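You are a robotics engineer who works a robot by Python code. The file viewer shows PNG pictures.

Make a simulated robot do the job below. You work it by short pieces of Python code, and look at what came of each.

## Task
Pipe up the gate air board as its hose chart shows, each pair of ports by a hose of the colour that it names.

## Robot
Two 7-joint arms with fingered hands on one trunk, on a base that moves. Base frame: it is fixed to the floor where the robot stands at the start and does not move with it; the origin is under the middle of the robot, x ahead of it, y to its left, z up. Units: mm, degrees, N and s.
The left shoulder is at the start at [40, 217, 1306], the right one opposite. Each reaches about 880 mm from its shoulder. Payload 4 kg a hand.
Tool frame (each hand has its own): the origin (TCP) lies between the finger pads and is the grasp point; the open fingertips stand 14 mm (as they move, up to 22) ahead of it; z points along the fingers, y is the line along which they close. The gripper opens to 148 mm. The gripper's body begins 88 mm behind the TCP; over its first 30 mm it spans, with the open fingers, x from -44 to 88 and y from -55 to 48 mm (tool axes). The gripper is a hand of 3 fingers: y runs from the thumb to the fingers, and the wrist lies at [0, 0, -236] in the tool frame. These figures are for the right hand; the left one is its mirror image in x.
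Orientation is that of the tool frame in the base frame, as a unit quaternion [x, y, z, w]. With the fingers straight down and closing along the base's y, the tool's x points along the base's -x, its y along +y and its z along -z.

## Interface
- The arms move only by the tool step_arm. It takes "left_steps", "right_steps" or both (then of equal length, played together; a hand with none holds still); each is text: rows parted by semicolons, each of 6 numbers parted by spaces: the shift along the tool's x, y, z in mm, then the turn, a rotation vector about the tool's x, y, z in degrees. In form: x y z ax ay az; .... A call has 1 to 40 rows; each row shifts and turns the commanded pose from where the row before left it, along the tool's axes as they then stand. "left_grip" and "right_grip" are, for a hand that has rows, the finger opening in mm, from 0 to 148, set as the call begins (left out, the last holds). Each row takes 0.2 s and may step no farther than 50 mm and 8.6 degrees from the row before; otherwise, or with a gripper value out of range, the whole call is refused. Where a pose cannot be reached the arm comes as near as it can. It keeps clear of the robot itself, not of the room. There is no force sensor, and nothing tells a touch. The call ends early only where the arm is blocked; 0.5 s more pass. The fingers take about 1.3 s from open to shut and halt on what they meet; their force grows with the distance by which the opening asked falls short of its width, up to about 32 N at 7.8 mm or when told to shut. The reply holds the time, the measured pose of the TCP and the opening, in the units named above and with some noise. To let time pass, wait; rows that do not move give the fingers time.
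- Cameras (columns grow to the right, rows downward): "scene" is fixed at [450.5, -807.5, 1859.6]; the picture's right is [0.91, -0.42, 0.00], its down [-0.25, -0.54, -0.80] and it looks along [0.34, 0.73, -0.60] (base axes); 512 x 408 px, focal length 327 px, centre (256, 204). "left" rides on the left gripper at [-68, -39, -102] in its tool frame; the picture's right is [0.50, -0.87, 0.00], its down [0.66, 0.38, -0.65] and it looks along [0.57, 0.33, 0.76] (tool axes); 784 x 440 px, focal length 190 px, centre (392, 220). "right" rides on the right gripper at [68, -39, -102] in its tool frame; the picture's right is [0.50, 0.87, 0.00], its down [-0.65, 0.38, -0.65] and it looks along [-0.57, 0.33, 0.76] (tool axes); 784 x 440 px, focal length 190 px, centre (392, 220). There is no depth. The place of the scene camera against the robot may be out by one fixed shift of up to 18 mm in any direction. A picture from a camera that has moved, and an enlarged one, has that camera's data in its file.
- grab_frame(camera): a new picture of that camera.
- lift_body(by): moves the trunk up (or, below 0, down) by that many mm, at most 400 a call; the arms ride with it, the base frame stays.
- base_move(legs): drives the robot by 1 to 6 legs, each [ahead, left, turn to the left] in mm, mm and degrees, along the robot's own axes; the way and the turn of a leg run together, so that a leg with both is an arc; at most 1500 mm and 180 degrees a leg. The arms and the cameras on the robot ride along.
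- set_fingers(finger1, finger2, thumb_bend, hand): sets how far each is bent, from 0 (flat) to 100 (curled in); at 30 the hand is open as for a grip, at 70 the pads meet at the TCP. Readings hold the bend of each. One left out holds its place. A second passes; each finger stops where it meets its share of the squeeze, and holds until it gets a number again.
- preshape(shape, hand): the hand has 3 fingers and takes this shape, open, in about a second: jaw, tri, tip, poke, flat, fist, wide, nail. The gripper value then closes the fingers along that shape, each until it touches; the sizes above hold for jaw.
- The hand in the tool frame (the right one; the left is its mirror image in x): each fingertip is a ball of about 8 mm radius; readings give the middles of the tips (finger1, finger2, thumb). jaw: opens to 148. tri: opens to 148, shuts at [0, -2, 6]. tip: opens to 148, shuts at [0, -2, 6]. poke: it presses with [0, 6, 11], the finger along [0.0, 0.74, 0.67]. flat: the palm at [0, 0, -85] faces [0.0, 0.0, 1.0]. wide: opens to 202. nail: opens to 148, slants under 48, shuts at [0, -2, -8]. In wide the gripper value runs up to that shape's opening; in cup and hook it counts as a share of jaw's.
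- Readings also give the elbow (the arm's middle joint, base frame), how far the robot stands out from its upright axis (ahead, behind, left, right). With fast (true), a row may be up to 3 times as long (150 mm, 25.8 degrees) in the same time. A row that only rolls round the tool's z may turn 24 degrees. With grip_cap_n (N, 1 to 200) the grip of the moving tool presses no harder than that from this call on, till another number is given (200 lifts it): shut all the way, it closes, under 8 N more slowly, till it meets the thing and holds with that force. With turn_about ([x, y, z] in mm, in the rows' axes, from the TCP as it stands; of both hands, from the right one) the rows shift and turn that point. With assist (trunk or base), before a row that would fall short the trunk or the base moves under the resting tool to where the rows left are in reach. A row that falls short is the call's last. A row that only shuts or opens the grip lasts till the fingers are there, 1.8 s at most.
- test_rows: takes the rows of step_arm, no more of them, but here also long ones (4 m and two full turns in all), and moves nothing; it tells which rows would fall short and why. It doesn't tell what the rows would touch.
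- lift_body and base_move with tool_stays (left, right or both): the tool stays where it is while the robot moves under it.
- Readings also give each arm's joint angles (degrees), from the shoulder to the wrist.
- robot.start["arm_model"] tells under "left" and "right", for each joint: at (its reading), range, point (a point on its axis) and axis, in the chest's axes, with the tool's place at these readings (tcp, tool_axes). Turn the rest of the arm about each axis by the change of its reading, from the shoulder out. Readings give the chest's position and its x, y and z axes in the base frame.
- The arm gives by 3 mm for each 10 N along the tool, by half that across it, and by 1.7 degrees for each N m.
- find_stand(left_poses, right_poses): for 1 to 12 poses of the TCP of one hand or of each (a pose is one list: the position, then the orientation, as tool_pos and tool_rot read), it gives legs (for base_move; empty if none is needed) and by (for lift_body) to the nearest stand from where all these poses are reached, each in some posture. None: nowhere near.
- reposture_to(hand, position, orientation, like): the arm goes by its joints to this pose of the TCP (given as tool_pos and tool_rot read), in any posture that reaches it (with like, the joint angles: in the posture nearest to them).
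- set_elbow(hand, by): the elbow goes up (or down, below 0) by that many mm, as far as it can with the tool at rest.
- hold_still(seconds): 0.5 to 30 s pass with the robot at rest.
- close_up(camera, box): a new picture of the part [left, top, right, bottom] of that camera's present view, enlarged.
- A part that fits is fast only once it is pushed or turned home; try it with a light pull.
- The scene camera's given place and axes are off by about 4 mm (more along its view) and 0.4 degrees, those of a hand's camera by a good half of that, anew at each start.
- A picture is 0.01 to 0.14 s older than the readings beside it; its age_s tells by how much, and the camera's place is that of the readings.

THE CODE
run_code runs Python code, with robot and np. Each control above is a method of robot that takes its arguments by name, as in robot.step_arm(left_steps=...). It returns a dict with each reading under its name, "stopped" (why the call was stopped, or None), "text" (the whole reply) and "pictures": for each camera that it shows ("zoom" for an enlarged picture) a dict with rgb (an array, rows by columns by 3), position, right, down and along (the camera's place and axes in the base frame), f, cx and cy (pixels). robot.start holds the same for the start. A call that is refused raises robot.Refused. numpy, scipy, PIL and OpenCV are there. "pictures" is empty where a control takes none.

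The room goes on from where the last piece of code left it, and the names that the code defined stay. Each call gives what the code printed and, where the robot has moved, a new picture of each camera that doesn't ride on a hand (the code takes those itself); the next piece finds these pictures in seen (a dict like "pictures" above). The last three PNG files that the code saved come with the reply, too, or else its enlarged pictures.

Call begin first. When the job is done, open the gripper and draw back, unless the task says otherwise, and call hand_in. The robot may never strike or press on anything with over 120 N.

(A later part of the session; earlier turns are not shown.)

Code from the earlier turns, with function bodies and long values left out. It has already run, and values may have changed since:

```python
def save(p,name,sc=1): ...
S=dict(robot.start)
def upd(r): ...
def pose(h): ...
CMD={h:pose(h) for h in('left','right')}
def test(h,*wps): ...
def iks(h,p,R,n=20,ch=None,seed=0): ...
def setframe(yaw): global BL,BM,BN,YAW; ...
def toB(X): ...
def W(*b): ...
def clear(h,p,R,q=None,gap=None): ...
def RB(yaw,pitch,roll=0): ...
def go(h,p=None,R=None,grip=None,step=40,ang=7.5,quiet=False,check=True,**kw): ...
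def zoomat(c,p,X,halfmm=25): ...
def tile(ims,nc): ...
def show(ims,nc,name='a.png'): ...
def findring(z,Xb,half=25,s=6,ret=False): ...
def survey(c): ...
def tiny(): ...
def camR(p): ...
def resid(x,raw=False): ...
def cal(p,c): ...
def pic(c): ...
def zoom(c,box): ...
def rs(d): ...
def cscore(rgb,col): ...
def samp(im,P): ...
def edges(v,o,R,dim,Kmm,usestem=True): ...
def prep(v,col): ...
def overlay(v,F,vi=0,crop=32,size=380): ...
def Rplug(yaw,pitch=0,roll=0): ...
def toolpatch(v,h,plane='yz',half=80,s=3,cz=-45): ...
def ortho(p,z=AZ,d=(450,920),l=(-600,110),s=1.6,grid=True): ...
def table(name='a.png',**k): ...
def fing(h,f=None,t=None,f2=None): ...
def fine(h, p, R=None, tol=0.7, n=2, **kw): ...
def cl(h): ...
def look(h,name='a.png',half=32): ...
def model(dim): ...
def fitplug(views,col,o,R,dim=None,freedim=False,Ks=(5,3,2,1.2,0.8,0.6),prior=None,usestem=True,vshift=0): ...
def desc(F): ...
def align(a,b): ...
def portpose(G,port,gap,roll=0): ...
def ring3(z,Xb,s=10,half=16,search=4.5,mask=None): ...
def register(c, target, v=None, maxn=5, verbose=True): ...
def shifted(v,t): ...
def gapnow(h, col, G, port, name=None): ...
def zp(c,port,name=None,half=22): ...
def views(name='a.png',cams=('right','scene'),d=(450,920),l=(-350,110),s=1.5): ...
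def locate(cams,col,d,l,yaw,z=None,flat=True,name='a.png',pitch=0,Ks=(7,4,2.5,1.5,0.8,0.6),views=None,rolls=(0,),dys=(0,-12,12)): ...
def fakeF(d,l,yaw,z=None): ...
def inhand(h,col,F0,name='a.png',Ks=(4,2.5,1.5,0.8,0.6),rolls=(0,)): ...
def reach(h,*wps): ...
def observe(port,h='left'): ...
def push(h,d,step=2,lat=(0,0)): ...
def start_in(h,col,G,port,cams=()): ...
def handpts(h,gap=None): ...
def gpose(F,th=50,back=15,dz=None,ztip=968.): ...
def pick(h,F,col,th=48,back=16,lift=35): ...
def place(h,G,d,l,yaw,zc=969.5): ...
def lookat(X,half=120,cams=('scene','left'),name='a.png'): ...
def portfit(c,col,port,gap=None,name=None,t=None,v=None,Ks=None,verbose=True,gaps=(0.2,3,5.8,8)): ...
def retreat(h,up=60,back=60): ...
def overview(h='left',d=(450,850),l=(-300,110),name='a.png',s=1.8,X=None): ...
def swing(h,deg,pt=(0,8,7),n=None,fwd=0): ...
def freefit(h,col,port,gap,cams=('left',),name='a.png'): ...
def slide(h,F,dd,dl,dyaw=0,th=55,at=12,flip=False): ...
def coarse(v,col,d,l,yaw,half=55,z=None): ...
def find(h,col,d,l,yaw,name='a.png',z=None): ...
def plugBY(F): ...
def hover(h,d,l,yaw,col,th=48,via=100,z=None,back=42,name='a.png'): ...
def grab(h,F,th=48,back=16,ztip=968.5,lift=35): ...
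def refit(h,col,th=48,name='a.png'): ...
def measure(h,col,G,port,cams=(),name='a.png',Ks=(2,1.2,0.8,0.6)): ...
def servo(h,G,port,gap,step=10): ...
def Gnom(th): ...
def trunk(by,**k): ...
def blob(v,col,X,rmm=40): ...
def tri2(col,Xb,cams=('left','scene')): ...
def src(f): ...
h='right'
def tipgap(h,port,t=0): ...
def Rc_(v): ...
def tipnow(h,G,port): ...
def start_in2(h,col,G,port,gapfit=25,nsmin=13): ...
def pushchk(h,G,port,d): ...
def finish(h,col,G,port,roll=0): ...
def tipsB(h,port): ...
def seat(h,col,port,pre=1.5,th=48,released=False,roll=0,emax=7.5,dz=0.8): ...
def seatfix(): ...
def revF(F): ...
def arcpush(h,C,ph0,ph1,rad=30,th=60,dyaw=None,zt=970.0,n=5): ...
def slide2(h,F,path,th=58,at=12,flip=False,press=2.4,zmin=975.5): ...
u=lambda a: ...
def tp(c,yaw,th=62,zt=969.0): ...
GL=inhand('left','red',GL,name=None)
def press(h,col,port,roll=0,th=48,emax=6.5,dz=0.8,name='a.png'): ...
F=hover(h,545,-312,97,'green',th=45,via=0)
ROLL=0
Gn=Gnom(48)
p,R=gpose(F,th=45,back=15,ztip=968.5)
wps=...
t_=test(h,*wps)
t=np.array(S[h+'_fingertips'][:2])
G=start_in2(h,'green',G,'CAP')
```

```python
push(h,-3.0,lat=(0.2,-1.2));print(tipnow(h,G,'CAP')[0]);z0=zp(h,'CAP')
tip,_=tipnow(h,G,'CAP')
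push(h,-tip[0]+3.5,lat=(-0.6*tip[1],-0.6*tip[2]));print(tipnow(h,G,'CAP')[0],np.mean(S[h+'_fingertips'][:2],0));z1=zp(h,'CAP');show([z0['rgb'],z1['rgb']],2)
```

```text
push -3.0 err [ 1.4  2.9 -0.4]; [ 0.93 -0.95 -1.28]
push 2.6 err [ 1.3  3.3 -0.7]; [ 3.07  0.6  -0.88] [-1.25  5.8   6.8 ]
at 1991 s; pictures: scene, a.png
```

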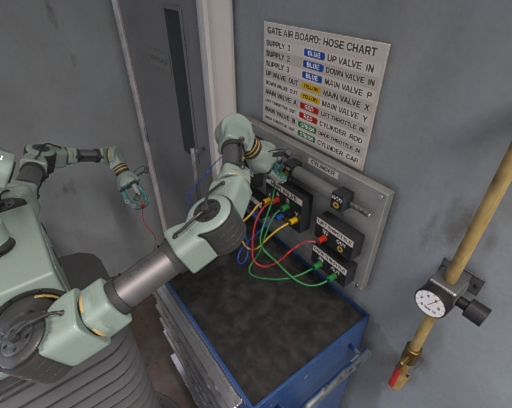

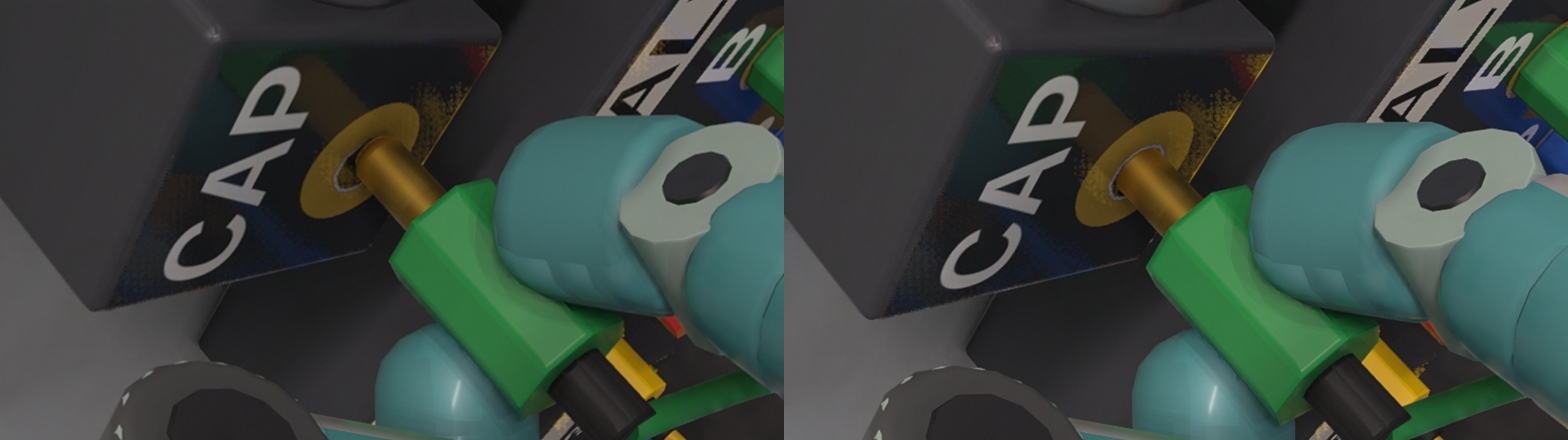

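```python
F=finish(h,'green',G,'CAP',roll=0);save(zp(h,'CAP',half=18),'b.png')
```

```text
push 3.0 err [0.1 3.  0.3]; [ 5.2  1.  -0.1] [-0.9  6.   6.3]
push 2.5 err [-1.7  2.3  0.2]; [6.6 0.4 0.8] [-0.9  6.   6.3]
push 1.5 err [-0.6  3.   0.4]; CAP right front-port [-8.11  0.04 -1.29] yaw/up [0.12 3.67] n [53] inl 43 t [0.25 0.38 0.08]
tips [-17.3   0.8   0.9]
push 5.0 err [-0.4  3.1  1.2]; gap 6.6 (38) tips [-13.9   0.3   2. ]
push 4.0 err [-2.4  2.3  0.9]; gap 6.0 (46) tips [-13.7   0.1   1.5]
push 3.0 err [-2.9  3.4  0.7]; gap 0.5 (41) tips [-9.5  0.1  0.3]
push 2.5 err [-5.4  4.4  2. ]; gap 0.2 (41) tips [-5.8  1.   5.7]

CAP right front-port [ 0.96  0.97 -2.05] yaw/up [-0.05  2.51] n [61] inl 48 t [ 0.72  0.32 -0.32]
CAP SEATED
at 2008 s; pictures: scene, a.png, b.png
```

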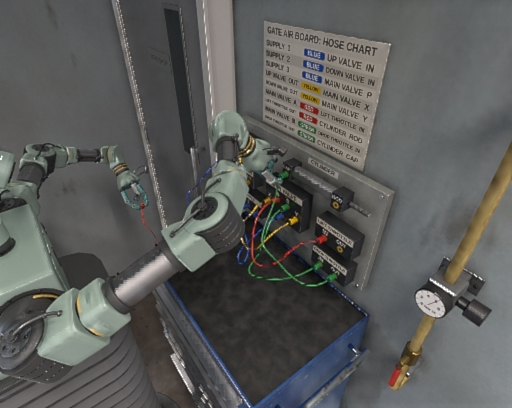

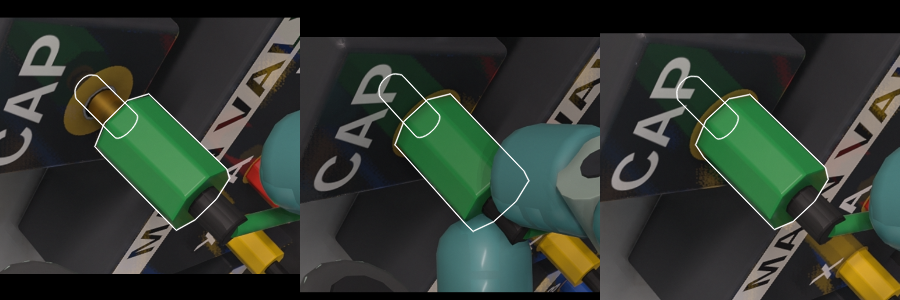

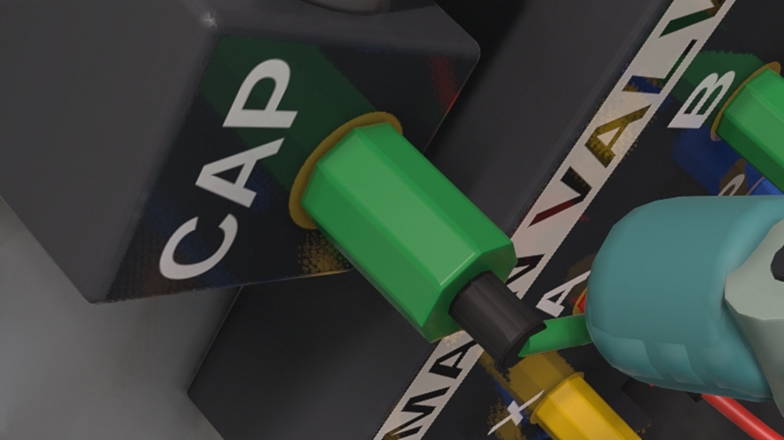

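```python
press(h,'green','CAP',roll=0,dz=0.0)
```

```text
push 4.0 err [-1.4  2.8  0.7]; tips 10.3 [0.2 6.1 5.8]
push 3.0 err [-3.   3.9  0.9]; tips 10.3 [0.3 7.4 5.2]
push 2.5 err [-4.   4.1  0.9]; tips 8.7 [0.4 8.  6.2]
push 2.0 err [-4.1  3.4  1.3]; tips 7.4 [0.2 8.6 6. ]
push 2.0 err [-7.7  4.7 -1.5]; tips 5.5 [0.7 4.8 7. ]
at 2022 s; pictures: scene, a.png
```

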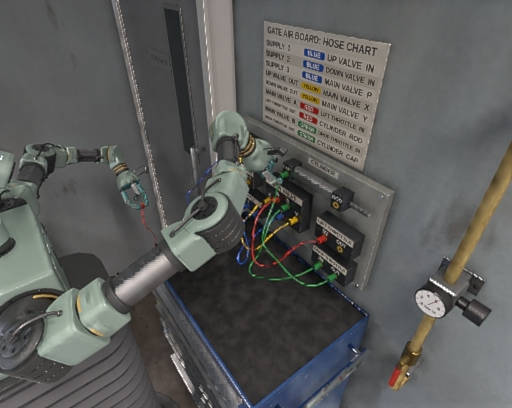

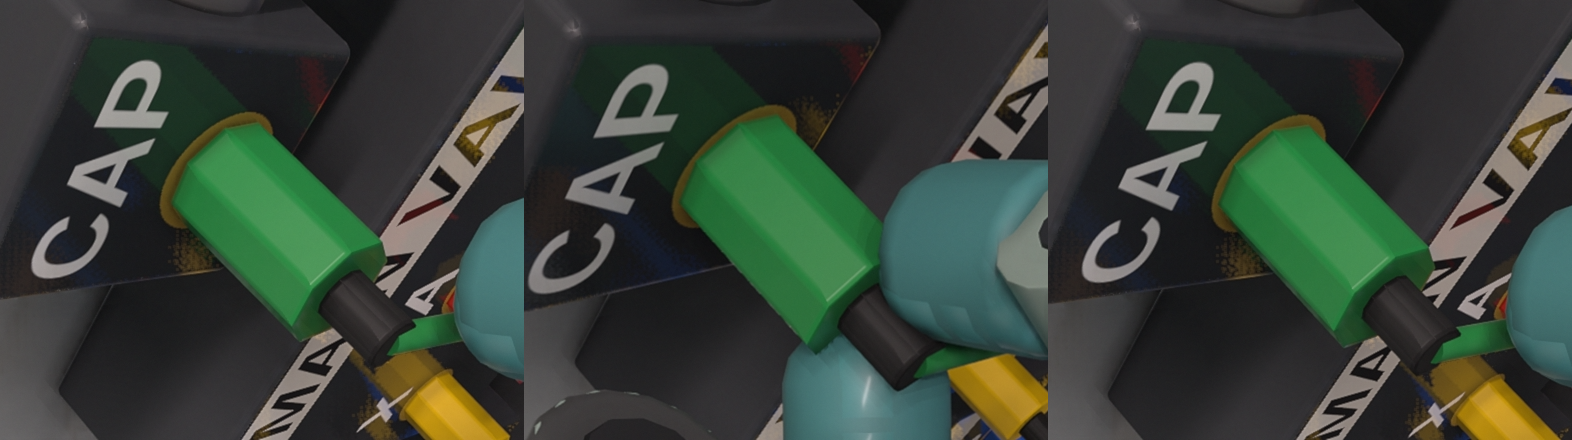

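```python
go(h,CMD[h][0]-70*BN+[0,0,60],quiet=True)
go(h,W(560,-450,1380),RB(40,45),quiet=True);go(h,W(450,-680,1250),RB(60,45),quiet=True);print(cl(h),S[h+'_joint angles'])
L='left';GL=inhand(L,'red',GL,name='a.png');print(toB(pose(L)[0]),S['left_joint angles'])
wl=[(W(530,280,1300),RB(-75,40)),(W(520,250,1530),RB(-60,25)),(W(525,0,1540),RB(-60,25)),(W(530,-20,1440),RB(-60,30)),(W(540,-200,1280),RB(-70,55)),(W(555,-370,1060),RB(-80,90)),(W(560,-390,975),RB(-80,100))]
t_=test(L,*wl);print(t_[:400]);print([clear(L,*w).round() for w in wl])
```

```text
[288. 296. 409. 382. 282. 673.] [99.9, 100.2, -79.2, 95.2, -84.5, 107.2, -92.0]
inhand th=101.3 side=5.3 back=13.0 dx=0.9 tips above axis=4.7 ot=[ 1.72 -8.64  7.67] n=[65] ns=[31] inl=50 med=0.08
[ 535.2   297.02 1053.7 ] [93.0, 75.6, -116.5, 65.8, -59.9, 91.3, -133.5]
left hand would fall short: row 7 (row 7: joint 2 at its end (1 is at the shoulder); short by 41.0 mm and 5.0 degrees; no clear posture reaches the last pose from here; it does with the base 0.0 mm ahead and -100.0 to the left; it does with the tool turned by [-14.0, -6.0, 0.0] degrees about the base axes; with assist the robot looks for a place from which the rows are in reach)
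left fingertips at
[array([371., 391., 366., 219., 984., 880.]), array([574., 597., 380., 262., 954., 866.]), array([563., 586., 329., 257., 716., 659.]), array([466., 489., 299., 249., 696., 623.]), array([305., 328., 236., 276., 531., 461.]), array([ 87., 110., 201., 241., 306., 272.]), array([  3.,  26., 193., 233., 269., 220.])]
at 2029 s; pictures: scene, a.png
```

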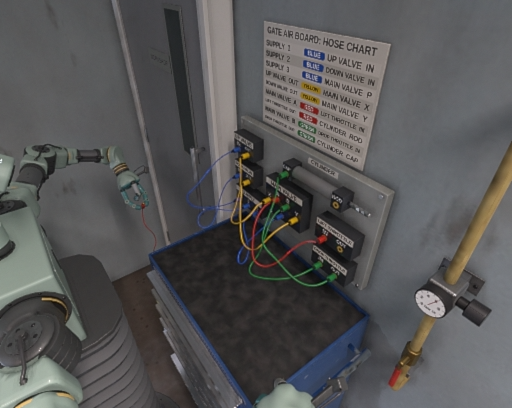

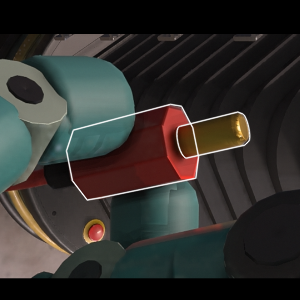

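```python
for w in wl[:2]: go(L,*w,step=30,quiet=True)
go(L,W(520,0,1540),RB(-60,25),step=14,quiet=True);robot.hold_still(seconds=1.5)
table('b.png');lookat((520,0,1050),half=150,cams=('scene','right'),name='a.png');print(S['left_fingertips'])
```

```text
[[-13.9, 4.5, 5.5], [13.1, 5.3, 5.7], [-0.4, 29.0, -39.0]]
at 2042 s; pictures: scene, b.png, a.png
```

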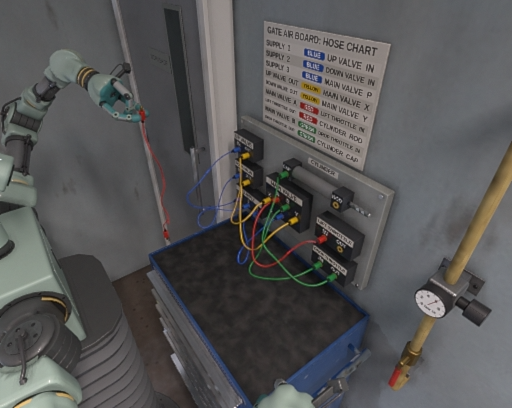

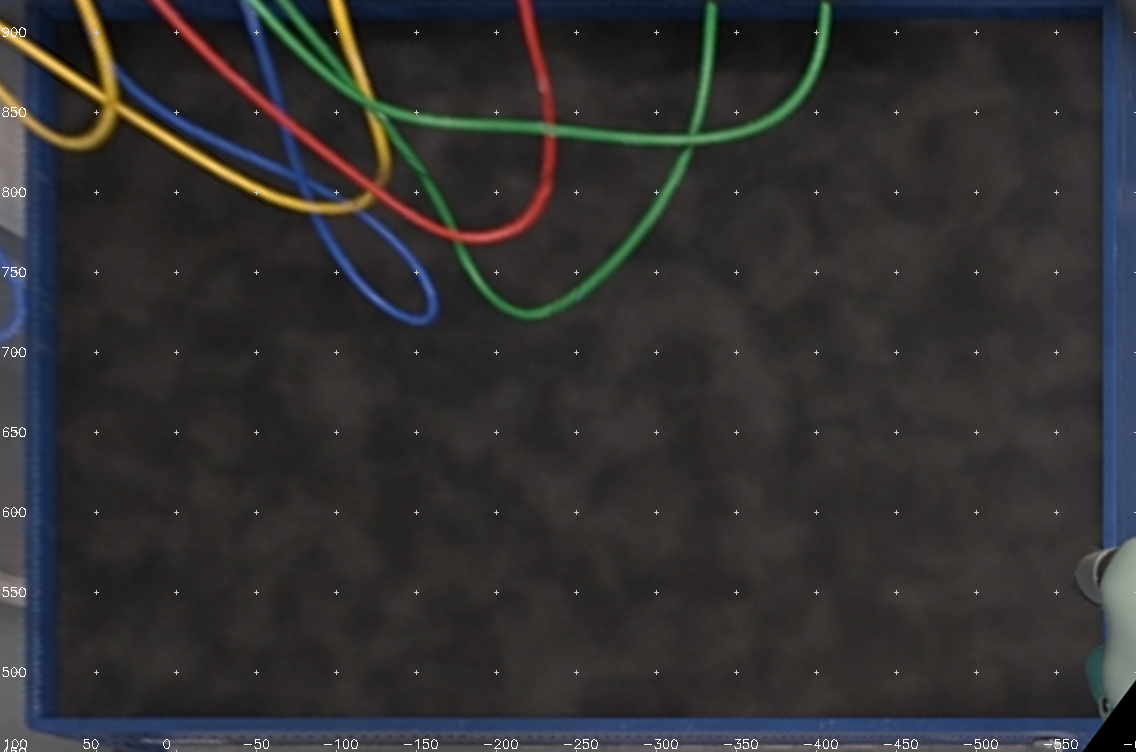

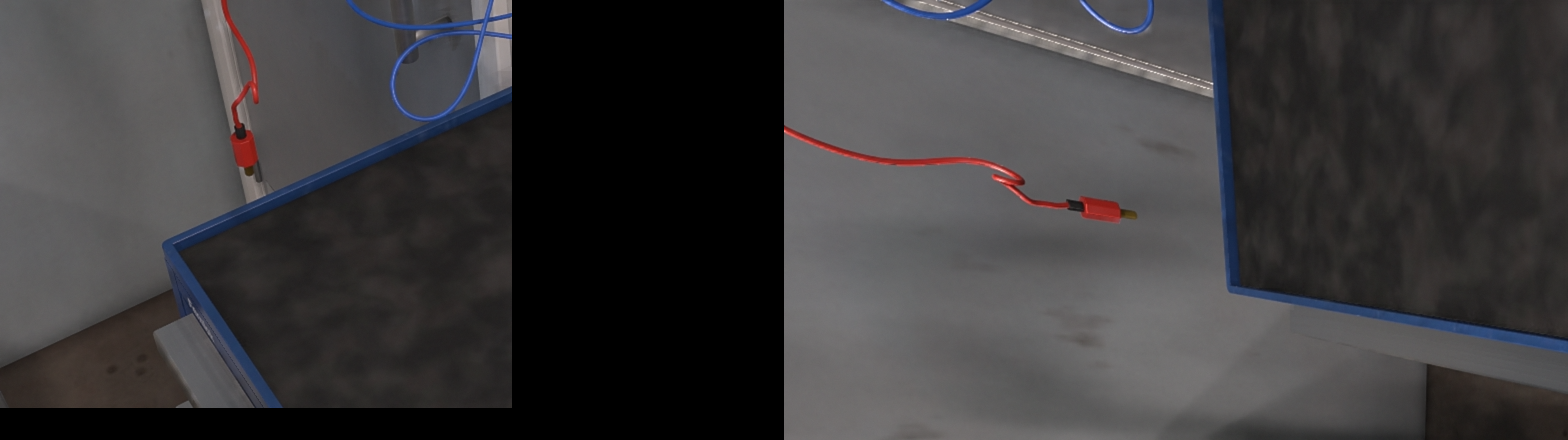

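```python
Xf,ims=tri2('red',(520,0,1110),cams=('right','scene'))
off=Xf-toB(pose(L)[0]);print(off)
c=np.array([550,-20,961+26])-off
wl=[(W(*(c+[0,0,25])),RB(-60,25)),(W(*(c+[0,-25,-18])),RB(-60,27)),(W(*(c+[5,-130,-75])),RB(-65,40)),(W(560,-260,1180),RB(-70,62)),(W(570,-340,1030),RB(-75,85)),(W(570,-350,978),RB(-75,88))]
t_=test(L,*wl);print(t_[:300]);assert 'every row' in t_
for w in wl[:2]: go(L,*w,step=12,quiet=True)
for w in wl[2:5]: go(L,*w,step=20,quiet=True)
GL=inhand(L,'red',GL,name='a.png');table('b.png');lookat((550,-150,980),half=200,cams=('right',),name='c.png')
```

```text
red [ 519.16   -4.41 1105.96] [0.11 0.11]
[  -1.32   -4.61 -434.94]
every row is in reach
left fingertips at the last pose, as now bent (base frame): [[643.0, -209.0, 973.0], [619.0, -221.0, 972.0], [619.0, -193.0, 1017.0]]
inhand th=100.6 side=4.8 back=10.9 dx=3.1 tips above axis=5.9 ot=[ 4.13 -6.95  9.53] n=[62] ns=[31] inl=59 med=0.05
at 2056 s; pictures: scene, a.png, b.png, c.png
```

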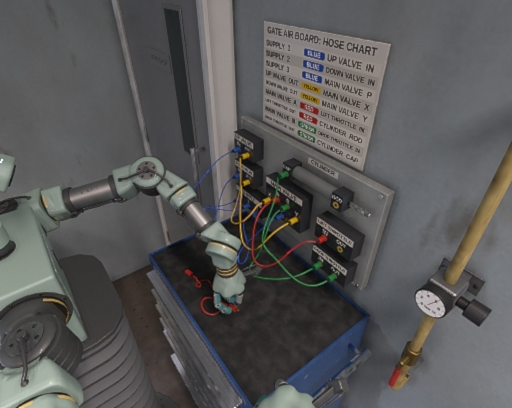

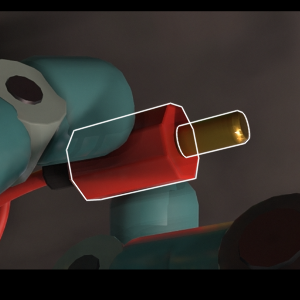

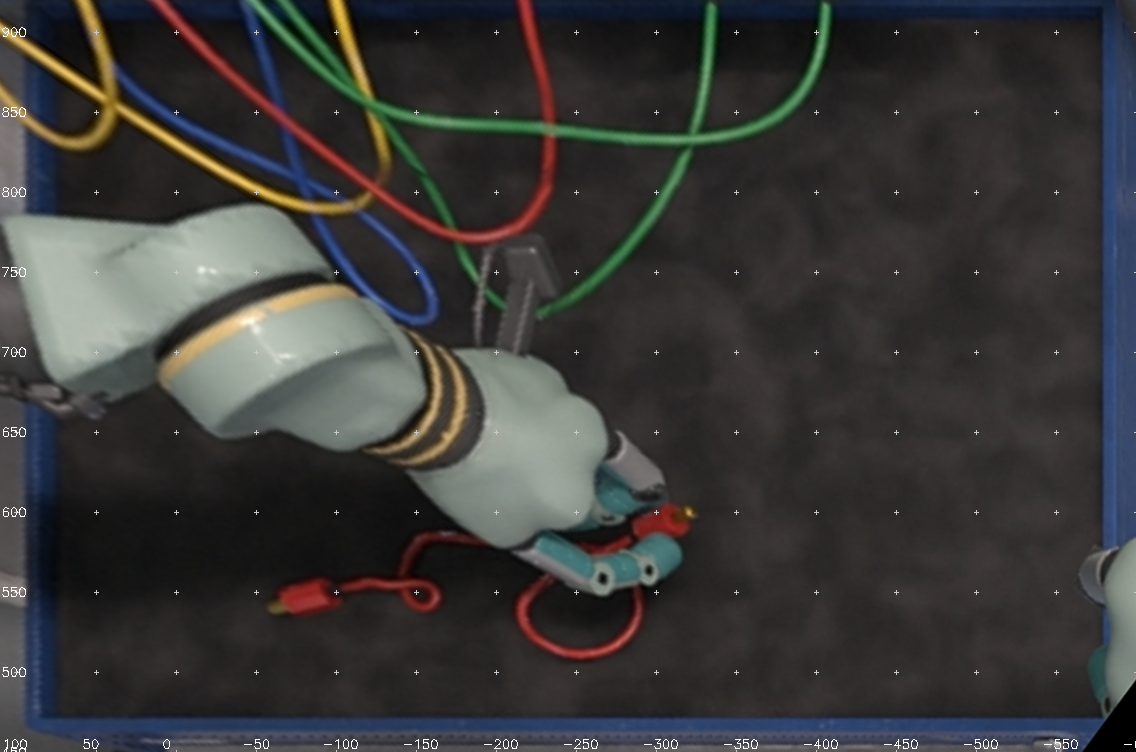

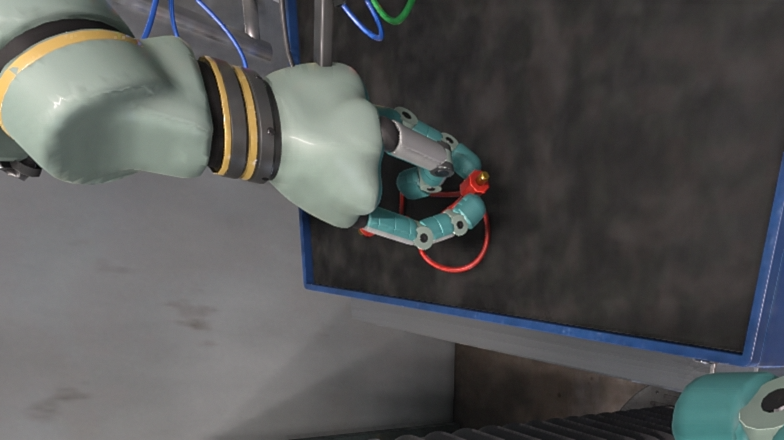

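```python
go(L,W(565,-352,992),RB(-75,88),step=10,quiet=True);go(L,W(565,-354,979),RB(-75,88),step=6,quiet=True)
upd(robot.set_fingers(hand=L,finger1=61,finger2=61));go(L,W(560,-354,1040),RB(-75,88),step=12,quiet=True)
go(L,W(520,-250,1150),RB(-75,70),quiet=True);go(L,W(500,150,1180),RB(-75,45),quiet=True)
table('b.png');overview(L,d=(460,700),l=(-420,0),name='a.png',s=2.5)
```

```text
at 2067 s; pictures: scene, b.png, a.png
```

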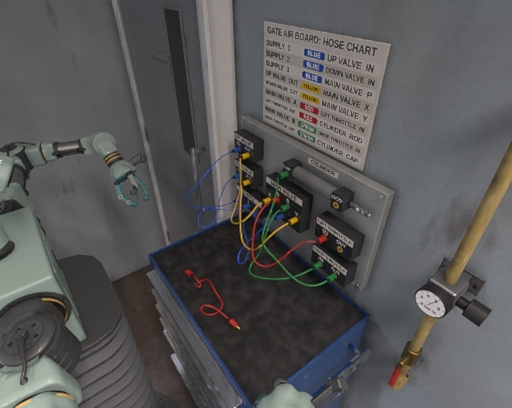

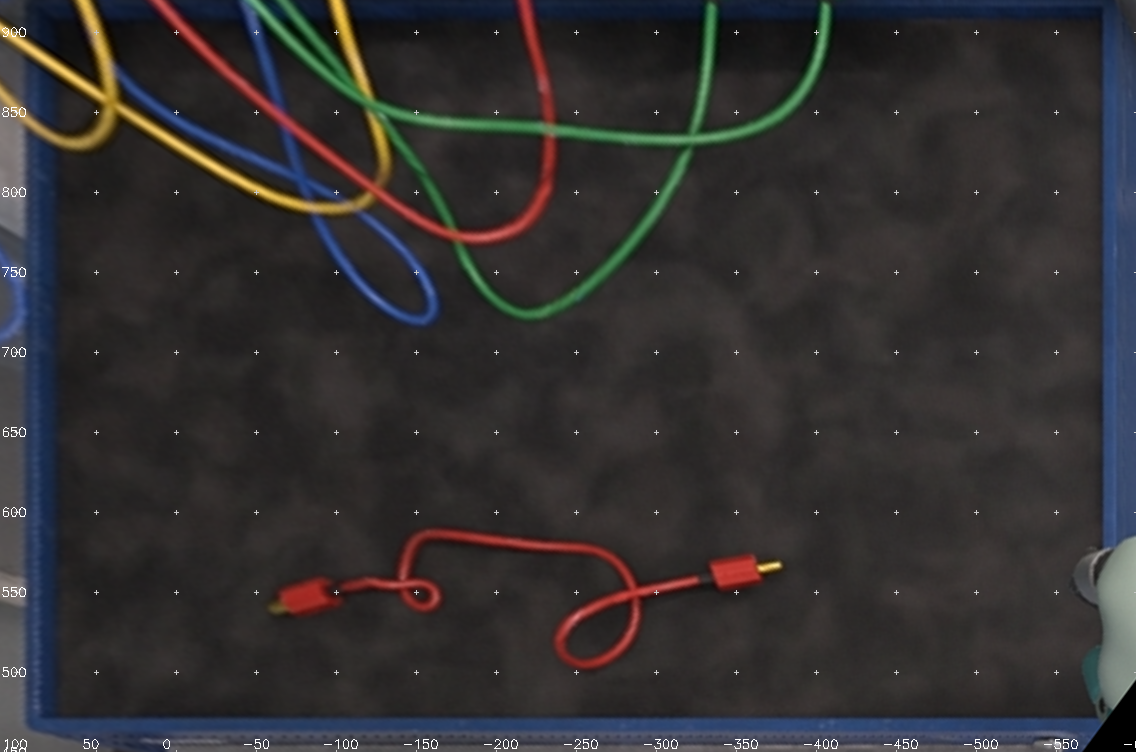

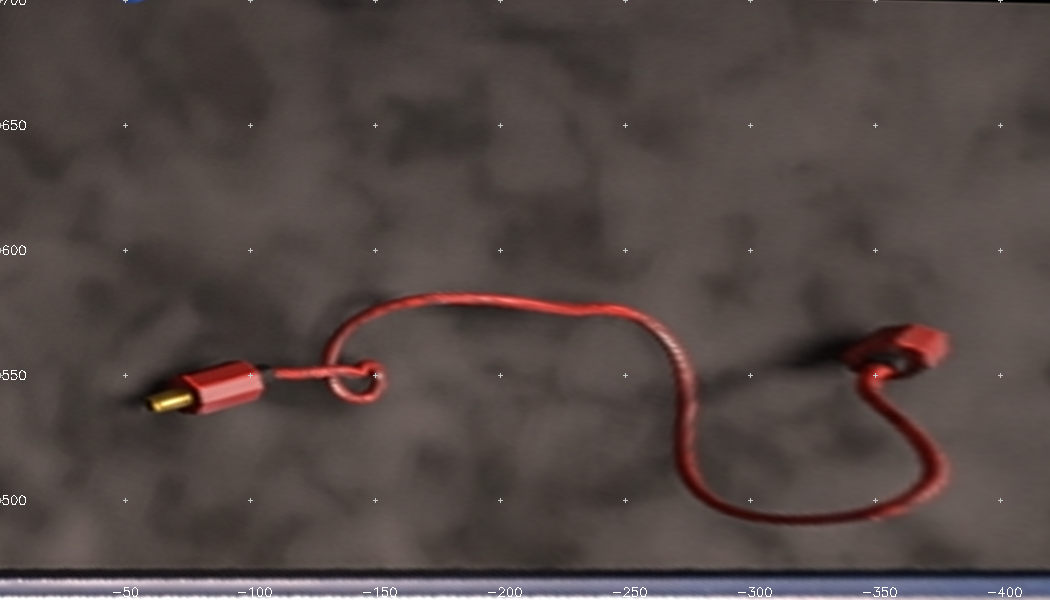

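```python
go(L,W(450,300,1200),RB(-60,45),quiet=True)
p,R=gpose(fakeF(565,-365,-80),th=45,back=15,ztip=968.5);ph=p-42*R[:,2]
wps=[(W(520,-480,1170),RB(20,65)),(W(540,-400,1130),RB(-40,65)),(ph+[0,0,60],R),(ph,R),(p,R),(p+[0,0,100],R)]
t_=test(h,*wps);print(t_[:400]);print([clear(h,*w).round() for w in wps])
for q,m in iks(h,p,R,n=30): print(q.round(),round(m))
lookat((550,-330,980),half=90,cams=('scene','right','left'),name=None);ims=lookat((550,-330,980),half=80,cams=('scene','right'),name='a.png')
```

```text
every row is in reach
right fingertips at the last pose, as now bent (base frame): [[604.0, -227.0, 1069.0], [645.0, -210.0, 1069.0], [608.0, -179.0, 1089.0]]
[array([193., 216., 297., 336., 269., 682.]), array([153., 176., 293., 333., 360., 539.]), array([ 92., 115., 248., 289., 412., 408.]), array([ 32.,  55., 255., 289., 412., 405.]), array([  2.,  25., 253., 283., 385., 437.]), array([102., 125., 243., 283., 385., 438.])]
[  90.    7. -124.   95.  124. -126.   36.] 23
[  93.    4. -129.   95. -136.  118.  133.] 18
at 2068 s; pictures: scene, a.png
```

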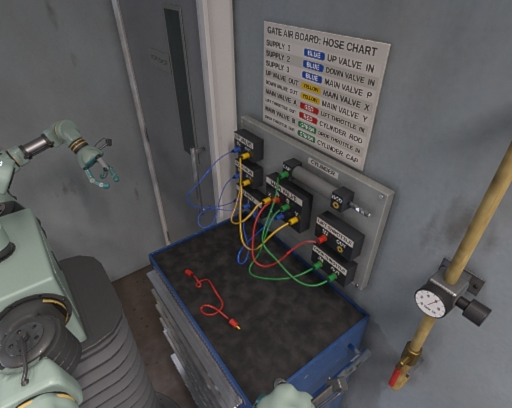

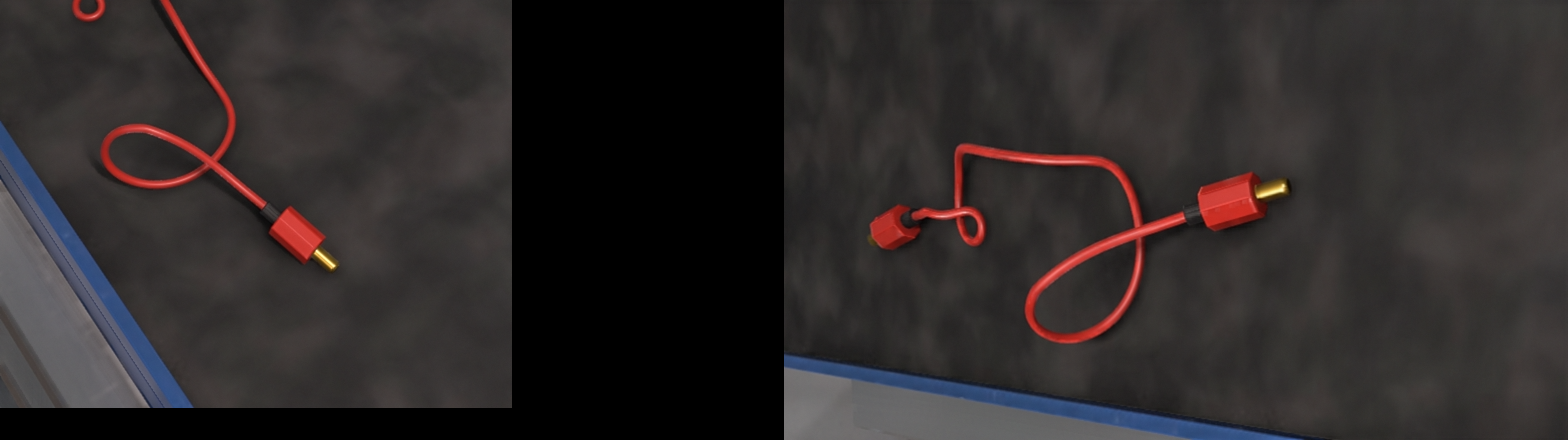

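```python
for w in wps[:2]: go(h,*w,quiet=True)
p,R=gpose(fakeF(565,-365,-80),th=62,back=15,ztip=972);go(h,p-55*R[:,2],R,quiet=True)
best=None
for pit in (10,25,35):
    try: F=locate([h],'red',564,-362,-80,z=968,flat=False,pitch=pit,name=None,dys=(0,))
    except RuntimeError: continue
    if best is None or F['inl']>best['inl']: best=F
F=best;show([F['im']],1,'a.png');save(pic(h),'c.png');lookat((550,-330,980),half=80,cams=('scene','left'),name='b.png');print(S[h+'_joint angles'])
```

```text
o=[ 563.55 -364.14  964.4 ] yaw=-71.1 pitch=19.4 roll=0.1 n=[85] ns=[23] rms=0.06 med=0.03 inl 81
o=[ 563.55 -364.13  964.38] yaw=-71.1 pitch=19.5 roll=-0.0 n=[86] ns=[24] rms=0.06 med=0.03 inl 83
o=[ 563.53 -364.11  964.4 ] yaw=-71.1 pitch=19.5 roll=0.0 n=[85] ns=[23] rms=0.05 med=0.03 inl 82
[90.0, 17.7, -106.4, 105.1, -145.3, 127.4, 123.0]
at 2075 s; pictures: scene, a.png, c.png, b.png
```

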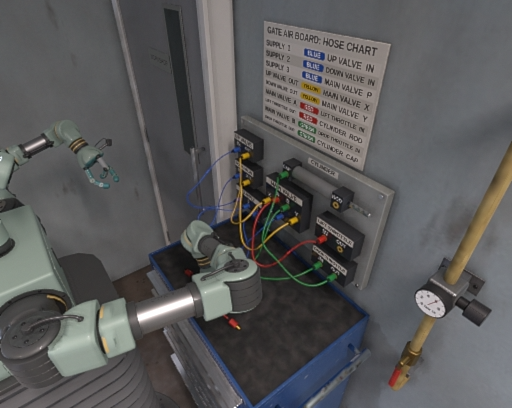

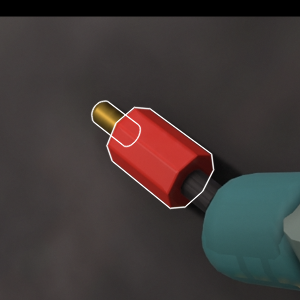

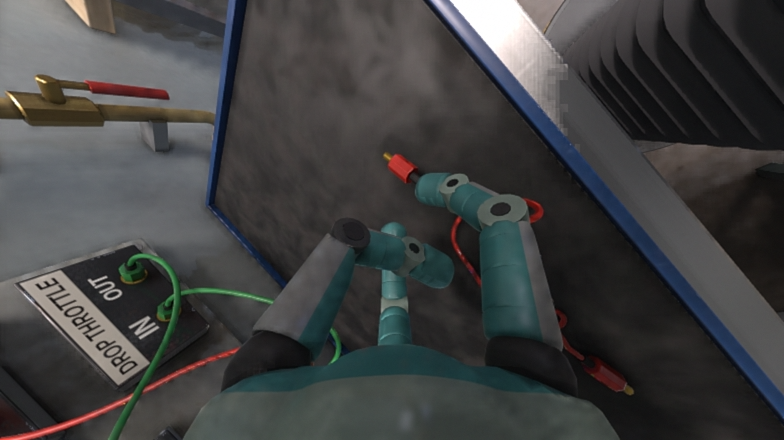

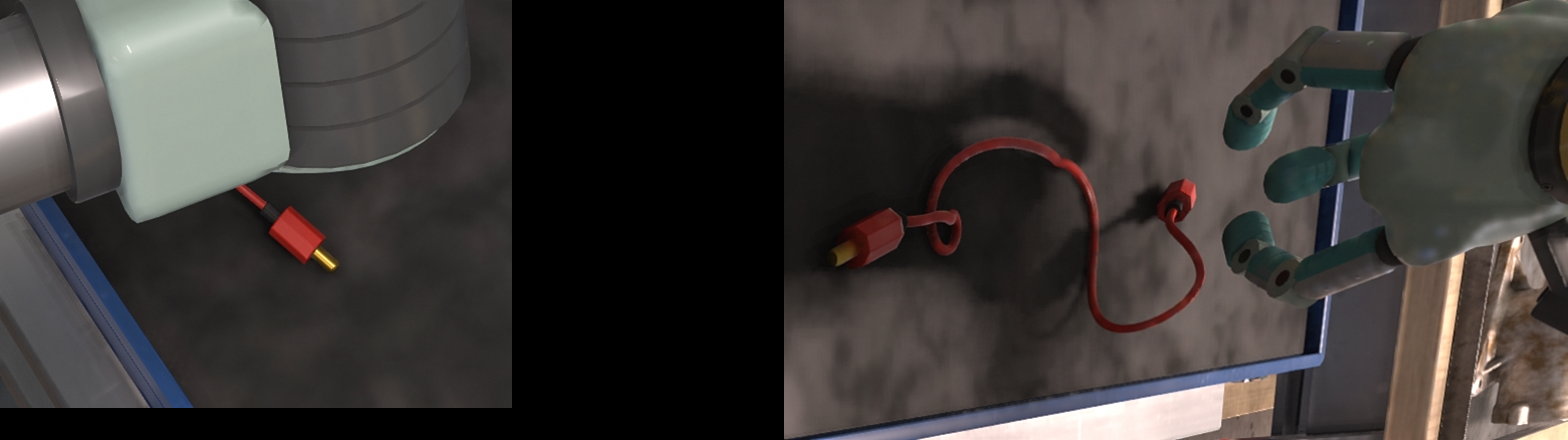

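```python
vp=F['views'][0]['position'];F['o']=vp+(F['o']-vp)*(965.6-vp[2])/(F['o'][2]-vp[2]);print(toB(F['o']))
p,R=gpose(F,th=62,back=14,ztip=971.5)
wps=[(p,R),(W(560,-340,1090),RB(-65,55)),(W(560,-330,1280),RB(-20,40)),(W(570,-380,1480),RB(10,24))]
t_=test(h,*wps);print(t_[:300]);assert 'every row' in t_
grab(h,F,th=62,back=14,ztip=971.5,lift=30);G=refit(h,'red',42);print(S[h+'_fingertips'])
for w in wps[1:]: go(h,*w,step=32,quiet=True)
robot.hold_still(seconds=1.0);ims=lookat((540,-380,1060),half=150,cams=('scene','left'),name='b.png');print(S[h+'_fingertips'])
```

```text
[ 563.04 -363.89  965.6 ]
every row is in reach
right fingertips at the last pose, as now bent (base frame): [[648.0, -266.0, 1467.0], [631.0, -226.0, 1467.0], [597.0, -264.0, 1470.0]]
at grasp [0.65 0.7  0.37] tips z [np.float64(971.2), np.float64(969.5)] pinch width 26.2 [-0.4   1.4   5.25]
inhand th=46.5 side=0.0 back=14.5 dx=-2.0 tips above axis=1.6 ot=[-2.38 -8.01 16.36] n=[54] ns=[29] inl=53 med=0.04
[[12.7, 1.0, 5.0], [-13.5, 1.8, 5.5], [-0.1, 27.0, -39.0]]
[[12.7, 1.0, 5.0], [-13.5, 1.8, 5.5], [-0.1, 27.0, -39.0]]
at 2091 s; pictures: scene, a.png, b.png
```

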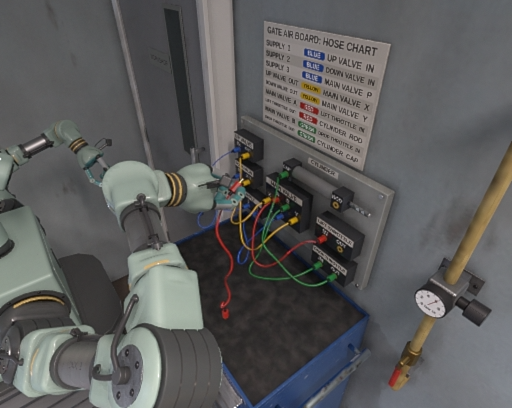

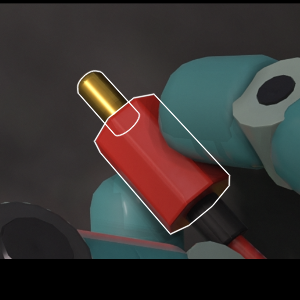

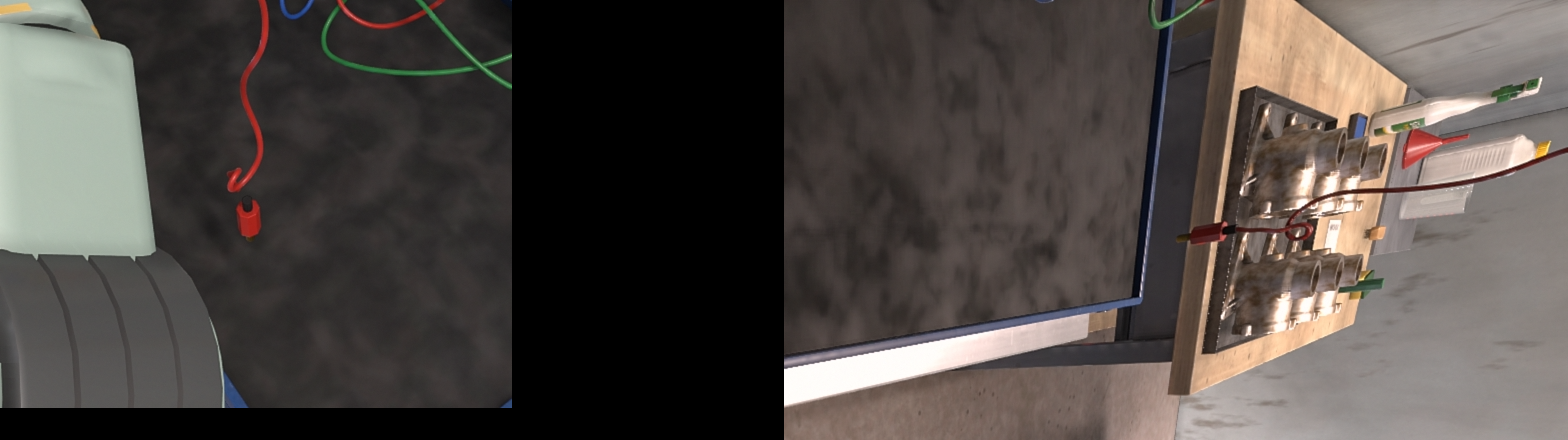

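```python
Xf,ims=tri2('red',(530,-385,1050),cams=('left','scene'))
off=Xf-toB(pose(h)[0]);print(off)
c=np.array([565,-365,961+26])-off
go(h,W(*(c+[0,0,20])),RB(10,24),step=12,quiet=True);go(h,W(*(c+[0,-25,-18])),RB(10,26),step=10,quiet=True)
go(h,W(*(c+[0,-130,-70])),RB(10,32),step=18,quiet=True)
go(h,W(640,-560,1260),RB(10,44),step=24,quiet=True)
G=refit(h,'red',52);ROLL=8
wps=[(W(700,-520,1235),RB(5,48)),portpose(G,'LO',90,ROLL),portpose(G,'LO',0,ROLL)]
t_=test(h,*wps);print(t_[:300],[clear(h,*w).round() for w in wps])
if 'every row' in t_:
    for w in wps[:2]: go(h,*w,step=24,quiet=True)
print(S[h+'_joint angles']);save(pic(h),'c.png');v=pic('left');save(zoomat('left',v,W(600,-400,1000),130),'b.png')
```

```text
red [ 521.73 -382.22 1078.65] [0.78 0.78]
[ -49.84   -5.07 -401.65]
inhand th=51.8 side=-0.1 back=12.9 dx=-0.6 tips above axis=2.0 ot=[-1.01 -7.53 14.84] n=[54] ns=[31] inl=53 med=0.04
every row is in reach
right fingertips at the last pose, as now bent (base frame): [[924.0, -299.0, 1215.0], [918.0, -274.0, 1218.0], [874.0, -299.0, 1235.0]] [array([263., 286., 137., 177., 135., 753.]), array([248., 271.,  94., 134., 123., 758.]), array([248., 271.,   4.,  44.,  97., 804.])]
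[113.9, 51.7, -111.3, 98.2, -118.9, 64.5, 37.9]
at 2110 s; pictures: scene, a.png, c.png, b.png
```

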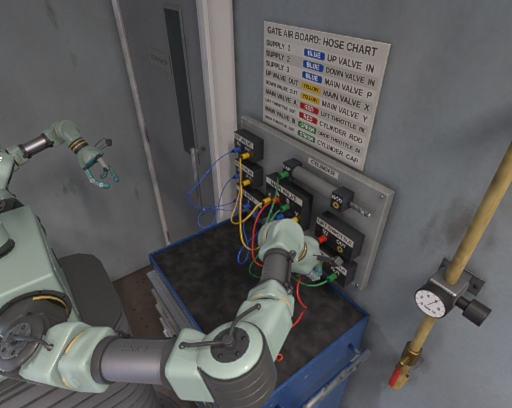

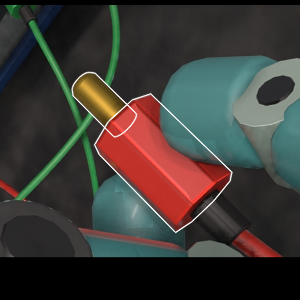

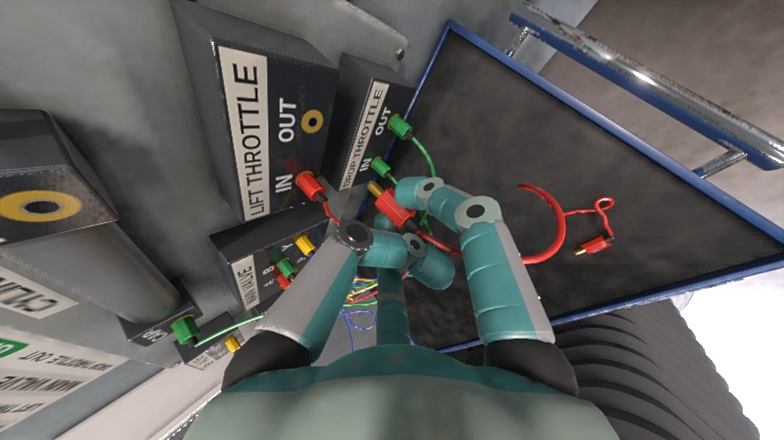

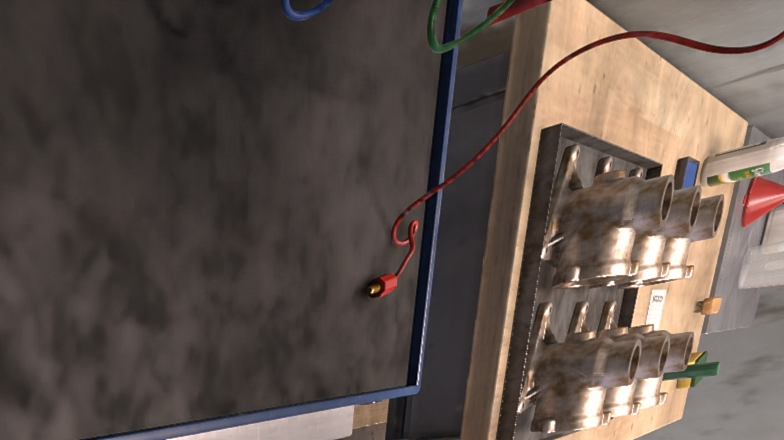

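```python
G=inhand(h,'red',G,rolls=(0,-12,12),name=None)
go(h,*portpose(G,'LO',45,ROLL),step=15,quiet=True);G=measure(h,'red',G,'LO')
G=start_in2(h,'red',G,'LO');print(cl(h),S[h+'_joint angles'])
```

```text
inhand th=52.4 side=-0.4 back=14.5 dx=2.0 tips above axis=1.1 ot=[ 1.49 -9.43 15.03] n=[54] ns=[31] inl=53 med=0.03
tip-port [-29.86   4.83   1.23] (own [-29.86   4.83   1.23]) yaw 0.7 up 0.4 th 52.7 n [54] ns [31] med 0.05 t [ 1.5 -0.3  0.4]
tip-port [-10.91  -0.11   0.92] (own [-10.91  -0.11   0.92]) yaw -1.8 up 1.1 th 54.0 n [53] ns [30] med 0.06 t [0.9 0.3 0.4]
tip [-3.9 -0.3 -0.1]
push 7.4 err [0.7 3.6 1. ]; [ 2.4 -0.5  0.1] [-0.4  1.4  5.2]
[246. 269.  16.  57. 100. 625.] [108.2, 41.8, -108.0, 75.5, -109.3, 62.5, 24.5]
at 2117 s; pictures: scene, a.png
```

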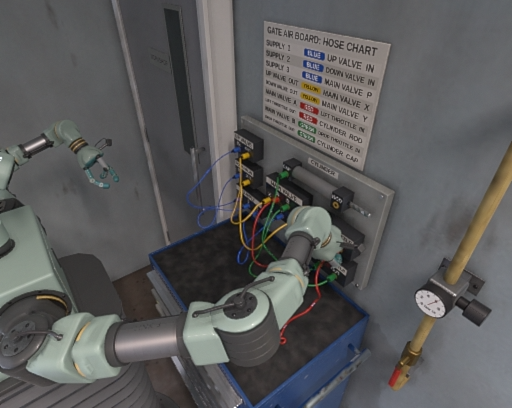

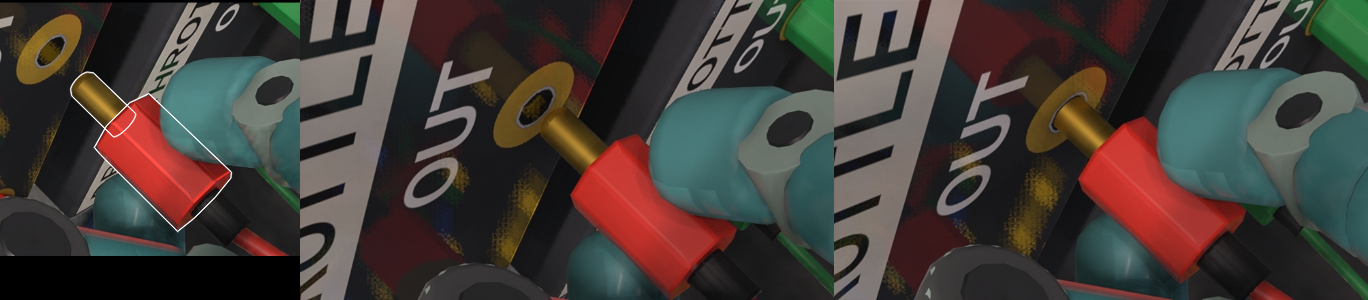

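```python
F=finish(h,'red',G,'LO',roll=8);save(zp(h,'LO',half=18),'b.png')
```

```text
push 3.0 err [0.4 3.1 1.2]; [ 4.4 -0.8  0.2] [0.1 2.  5.2]
push 2.5 err [-0.6  2.9  0.8]; [ 7.5 -0.5 -0. ] [-0.1  2.8  5.6]
push 1.5 err [1.2 2.8 1.4]; LO right front-port [-6.69  0.01 -0.24] yaw/up [-3.75  6.26] n [57] inl 49 t [1.18 0.19 1.12]
tips [-16.4  -0.3   1.3]
push 5.0 err [-0.8  2.5  1. ]; gap 6.0 (41) tips [-14.6  -0.1   1.2]
push 4.0 err [-0.5  3.3  0.8]; gap 5.0 (43) tips [-11.7  -0.8   2.6]
push 3.0 err [-1.7  2.4  3.4]; gap 4.7 (39) tips [-9.9 -0.2 -0.2]
push 2.5 err [-4.7  3.7 -0.1]; gap -5.0 (32) tips [-10.7  -0.5  -0.2]
push 2.0 err [-3.5  4.   0.4]; gap -6.1 (34) tips [-5.3  1.1  2.9]
push 2.0 err [-2.2  2.4  4.7]; gap -4.4 (36) tips [-4.5  0.6  1.2]
push 2.0 err [-6.8  3.4  2.5]; gap -2.5 (31) tips [-6.4  0.6  0.4]

LO right front-port [0.11 0.16 0.03] yaw/up [0.56 0.26] n [51] inl 46 t [0.06 1.56 1.2 ]
LO SEATED
at 2136 s; pictures: scene, a.png, b.png
```

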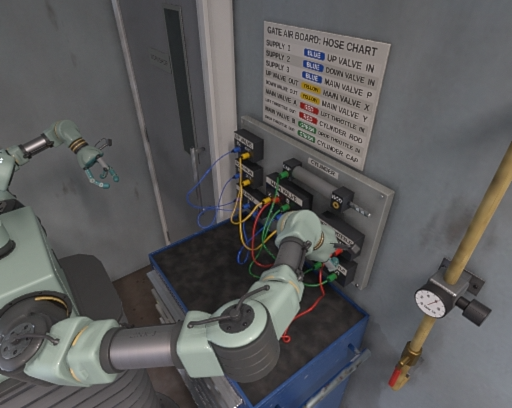

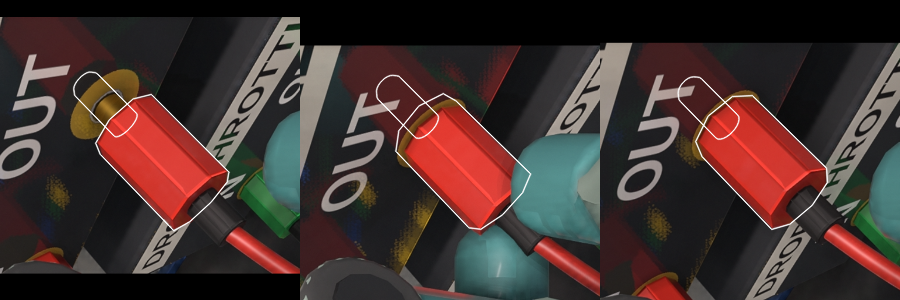

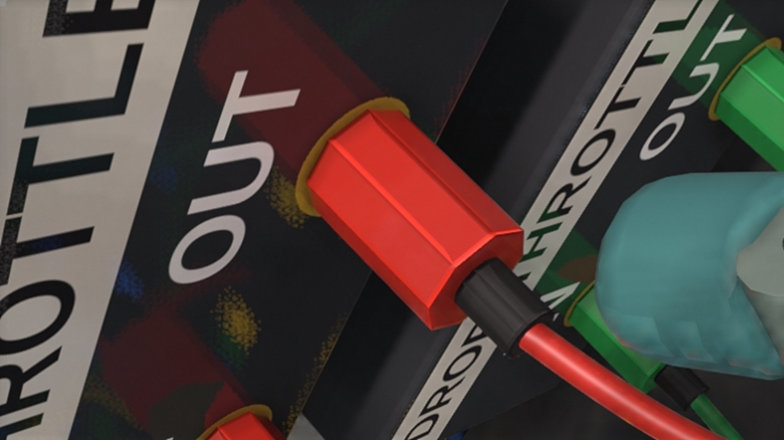

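```python
go(h,CMD[h][0]-60*BN+[0,0,70],quiet=True)
go(h,W(600,-500,1290),RB(50,48),quiet=True);go(h,W(530,-510,1130),RB(75,50),quiet=True)
overview(h,d=(480,740),l=(-590,-320),name='a.png',s=2.8);print(S[h+'_joint angles']);save(pic(h),'c.png');v=pic('left');save(zoomat('left',v,W(600,-430,1000),100),'b.png')
```

```text
[106.1, 80.4, -111.3, 108.8, -75.0, 69.3, -77.1]
at 2142 s; pictures: scene, a.png, c.png, b.png
```

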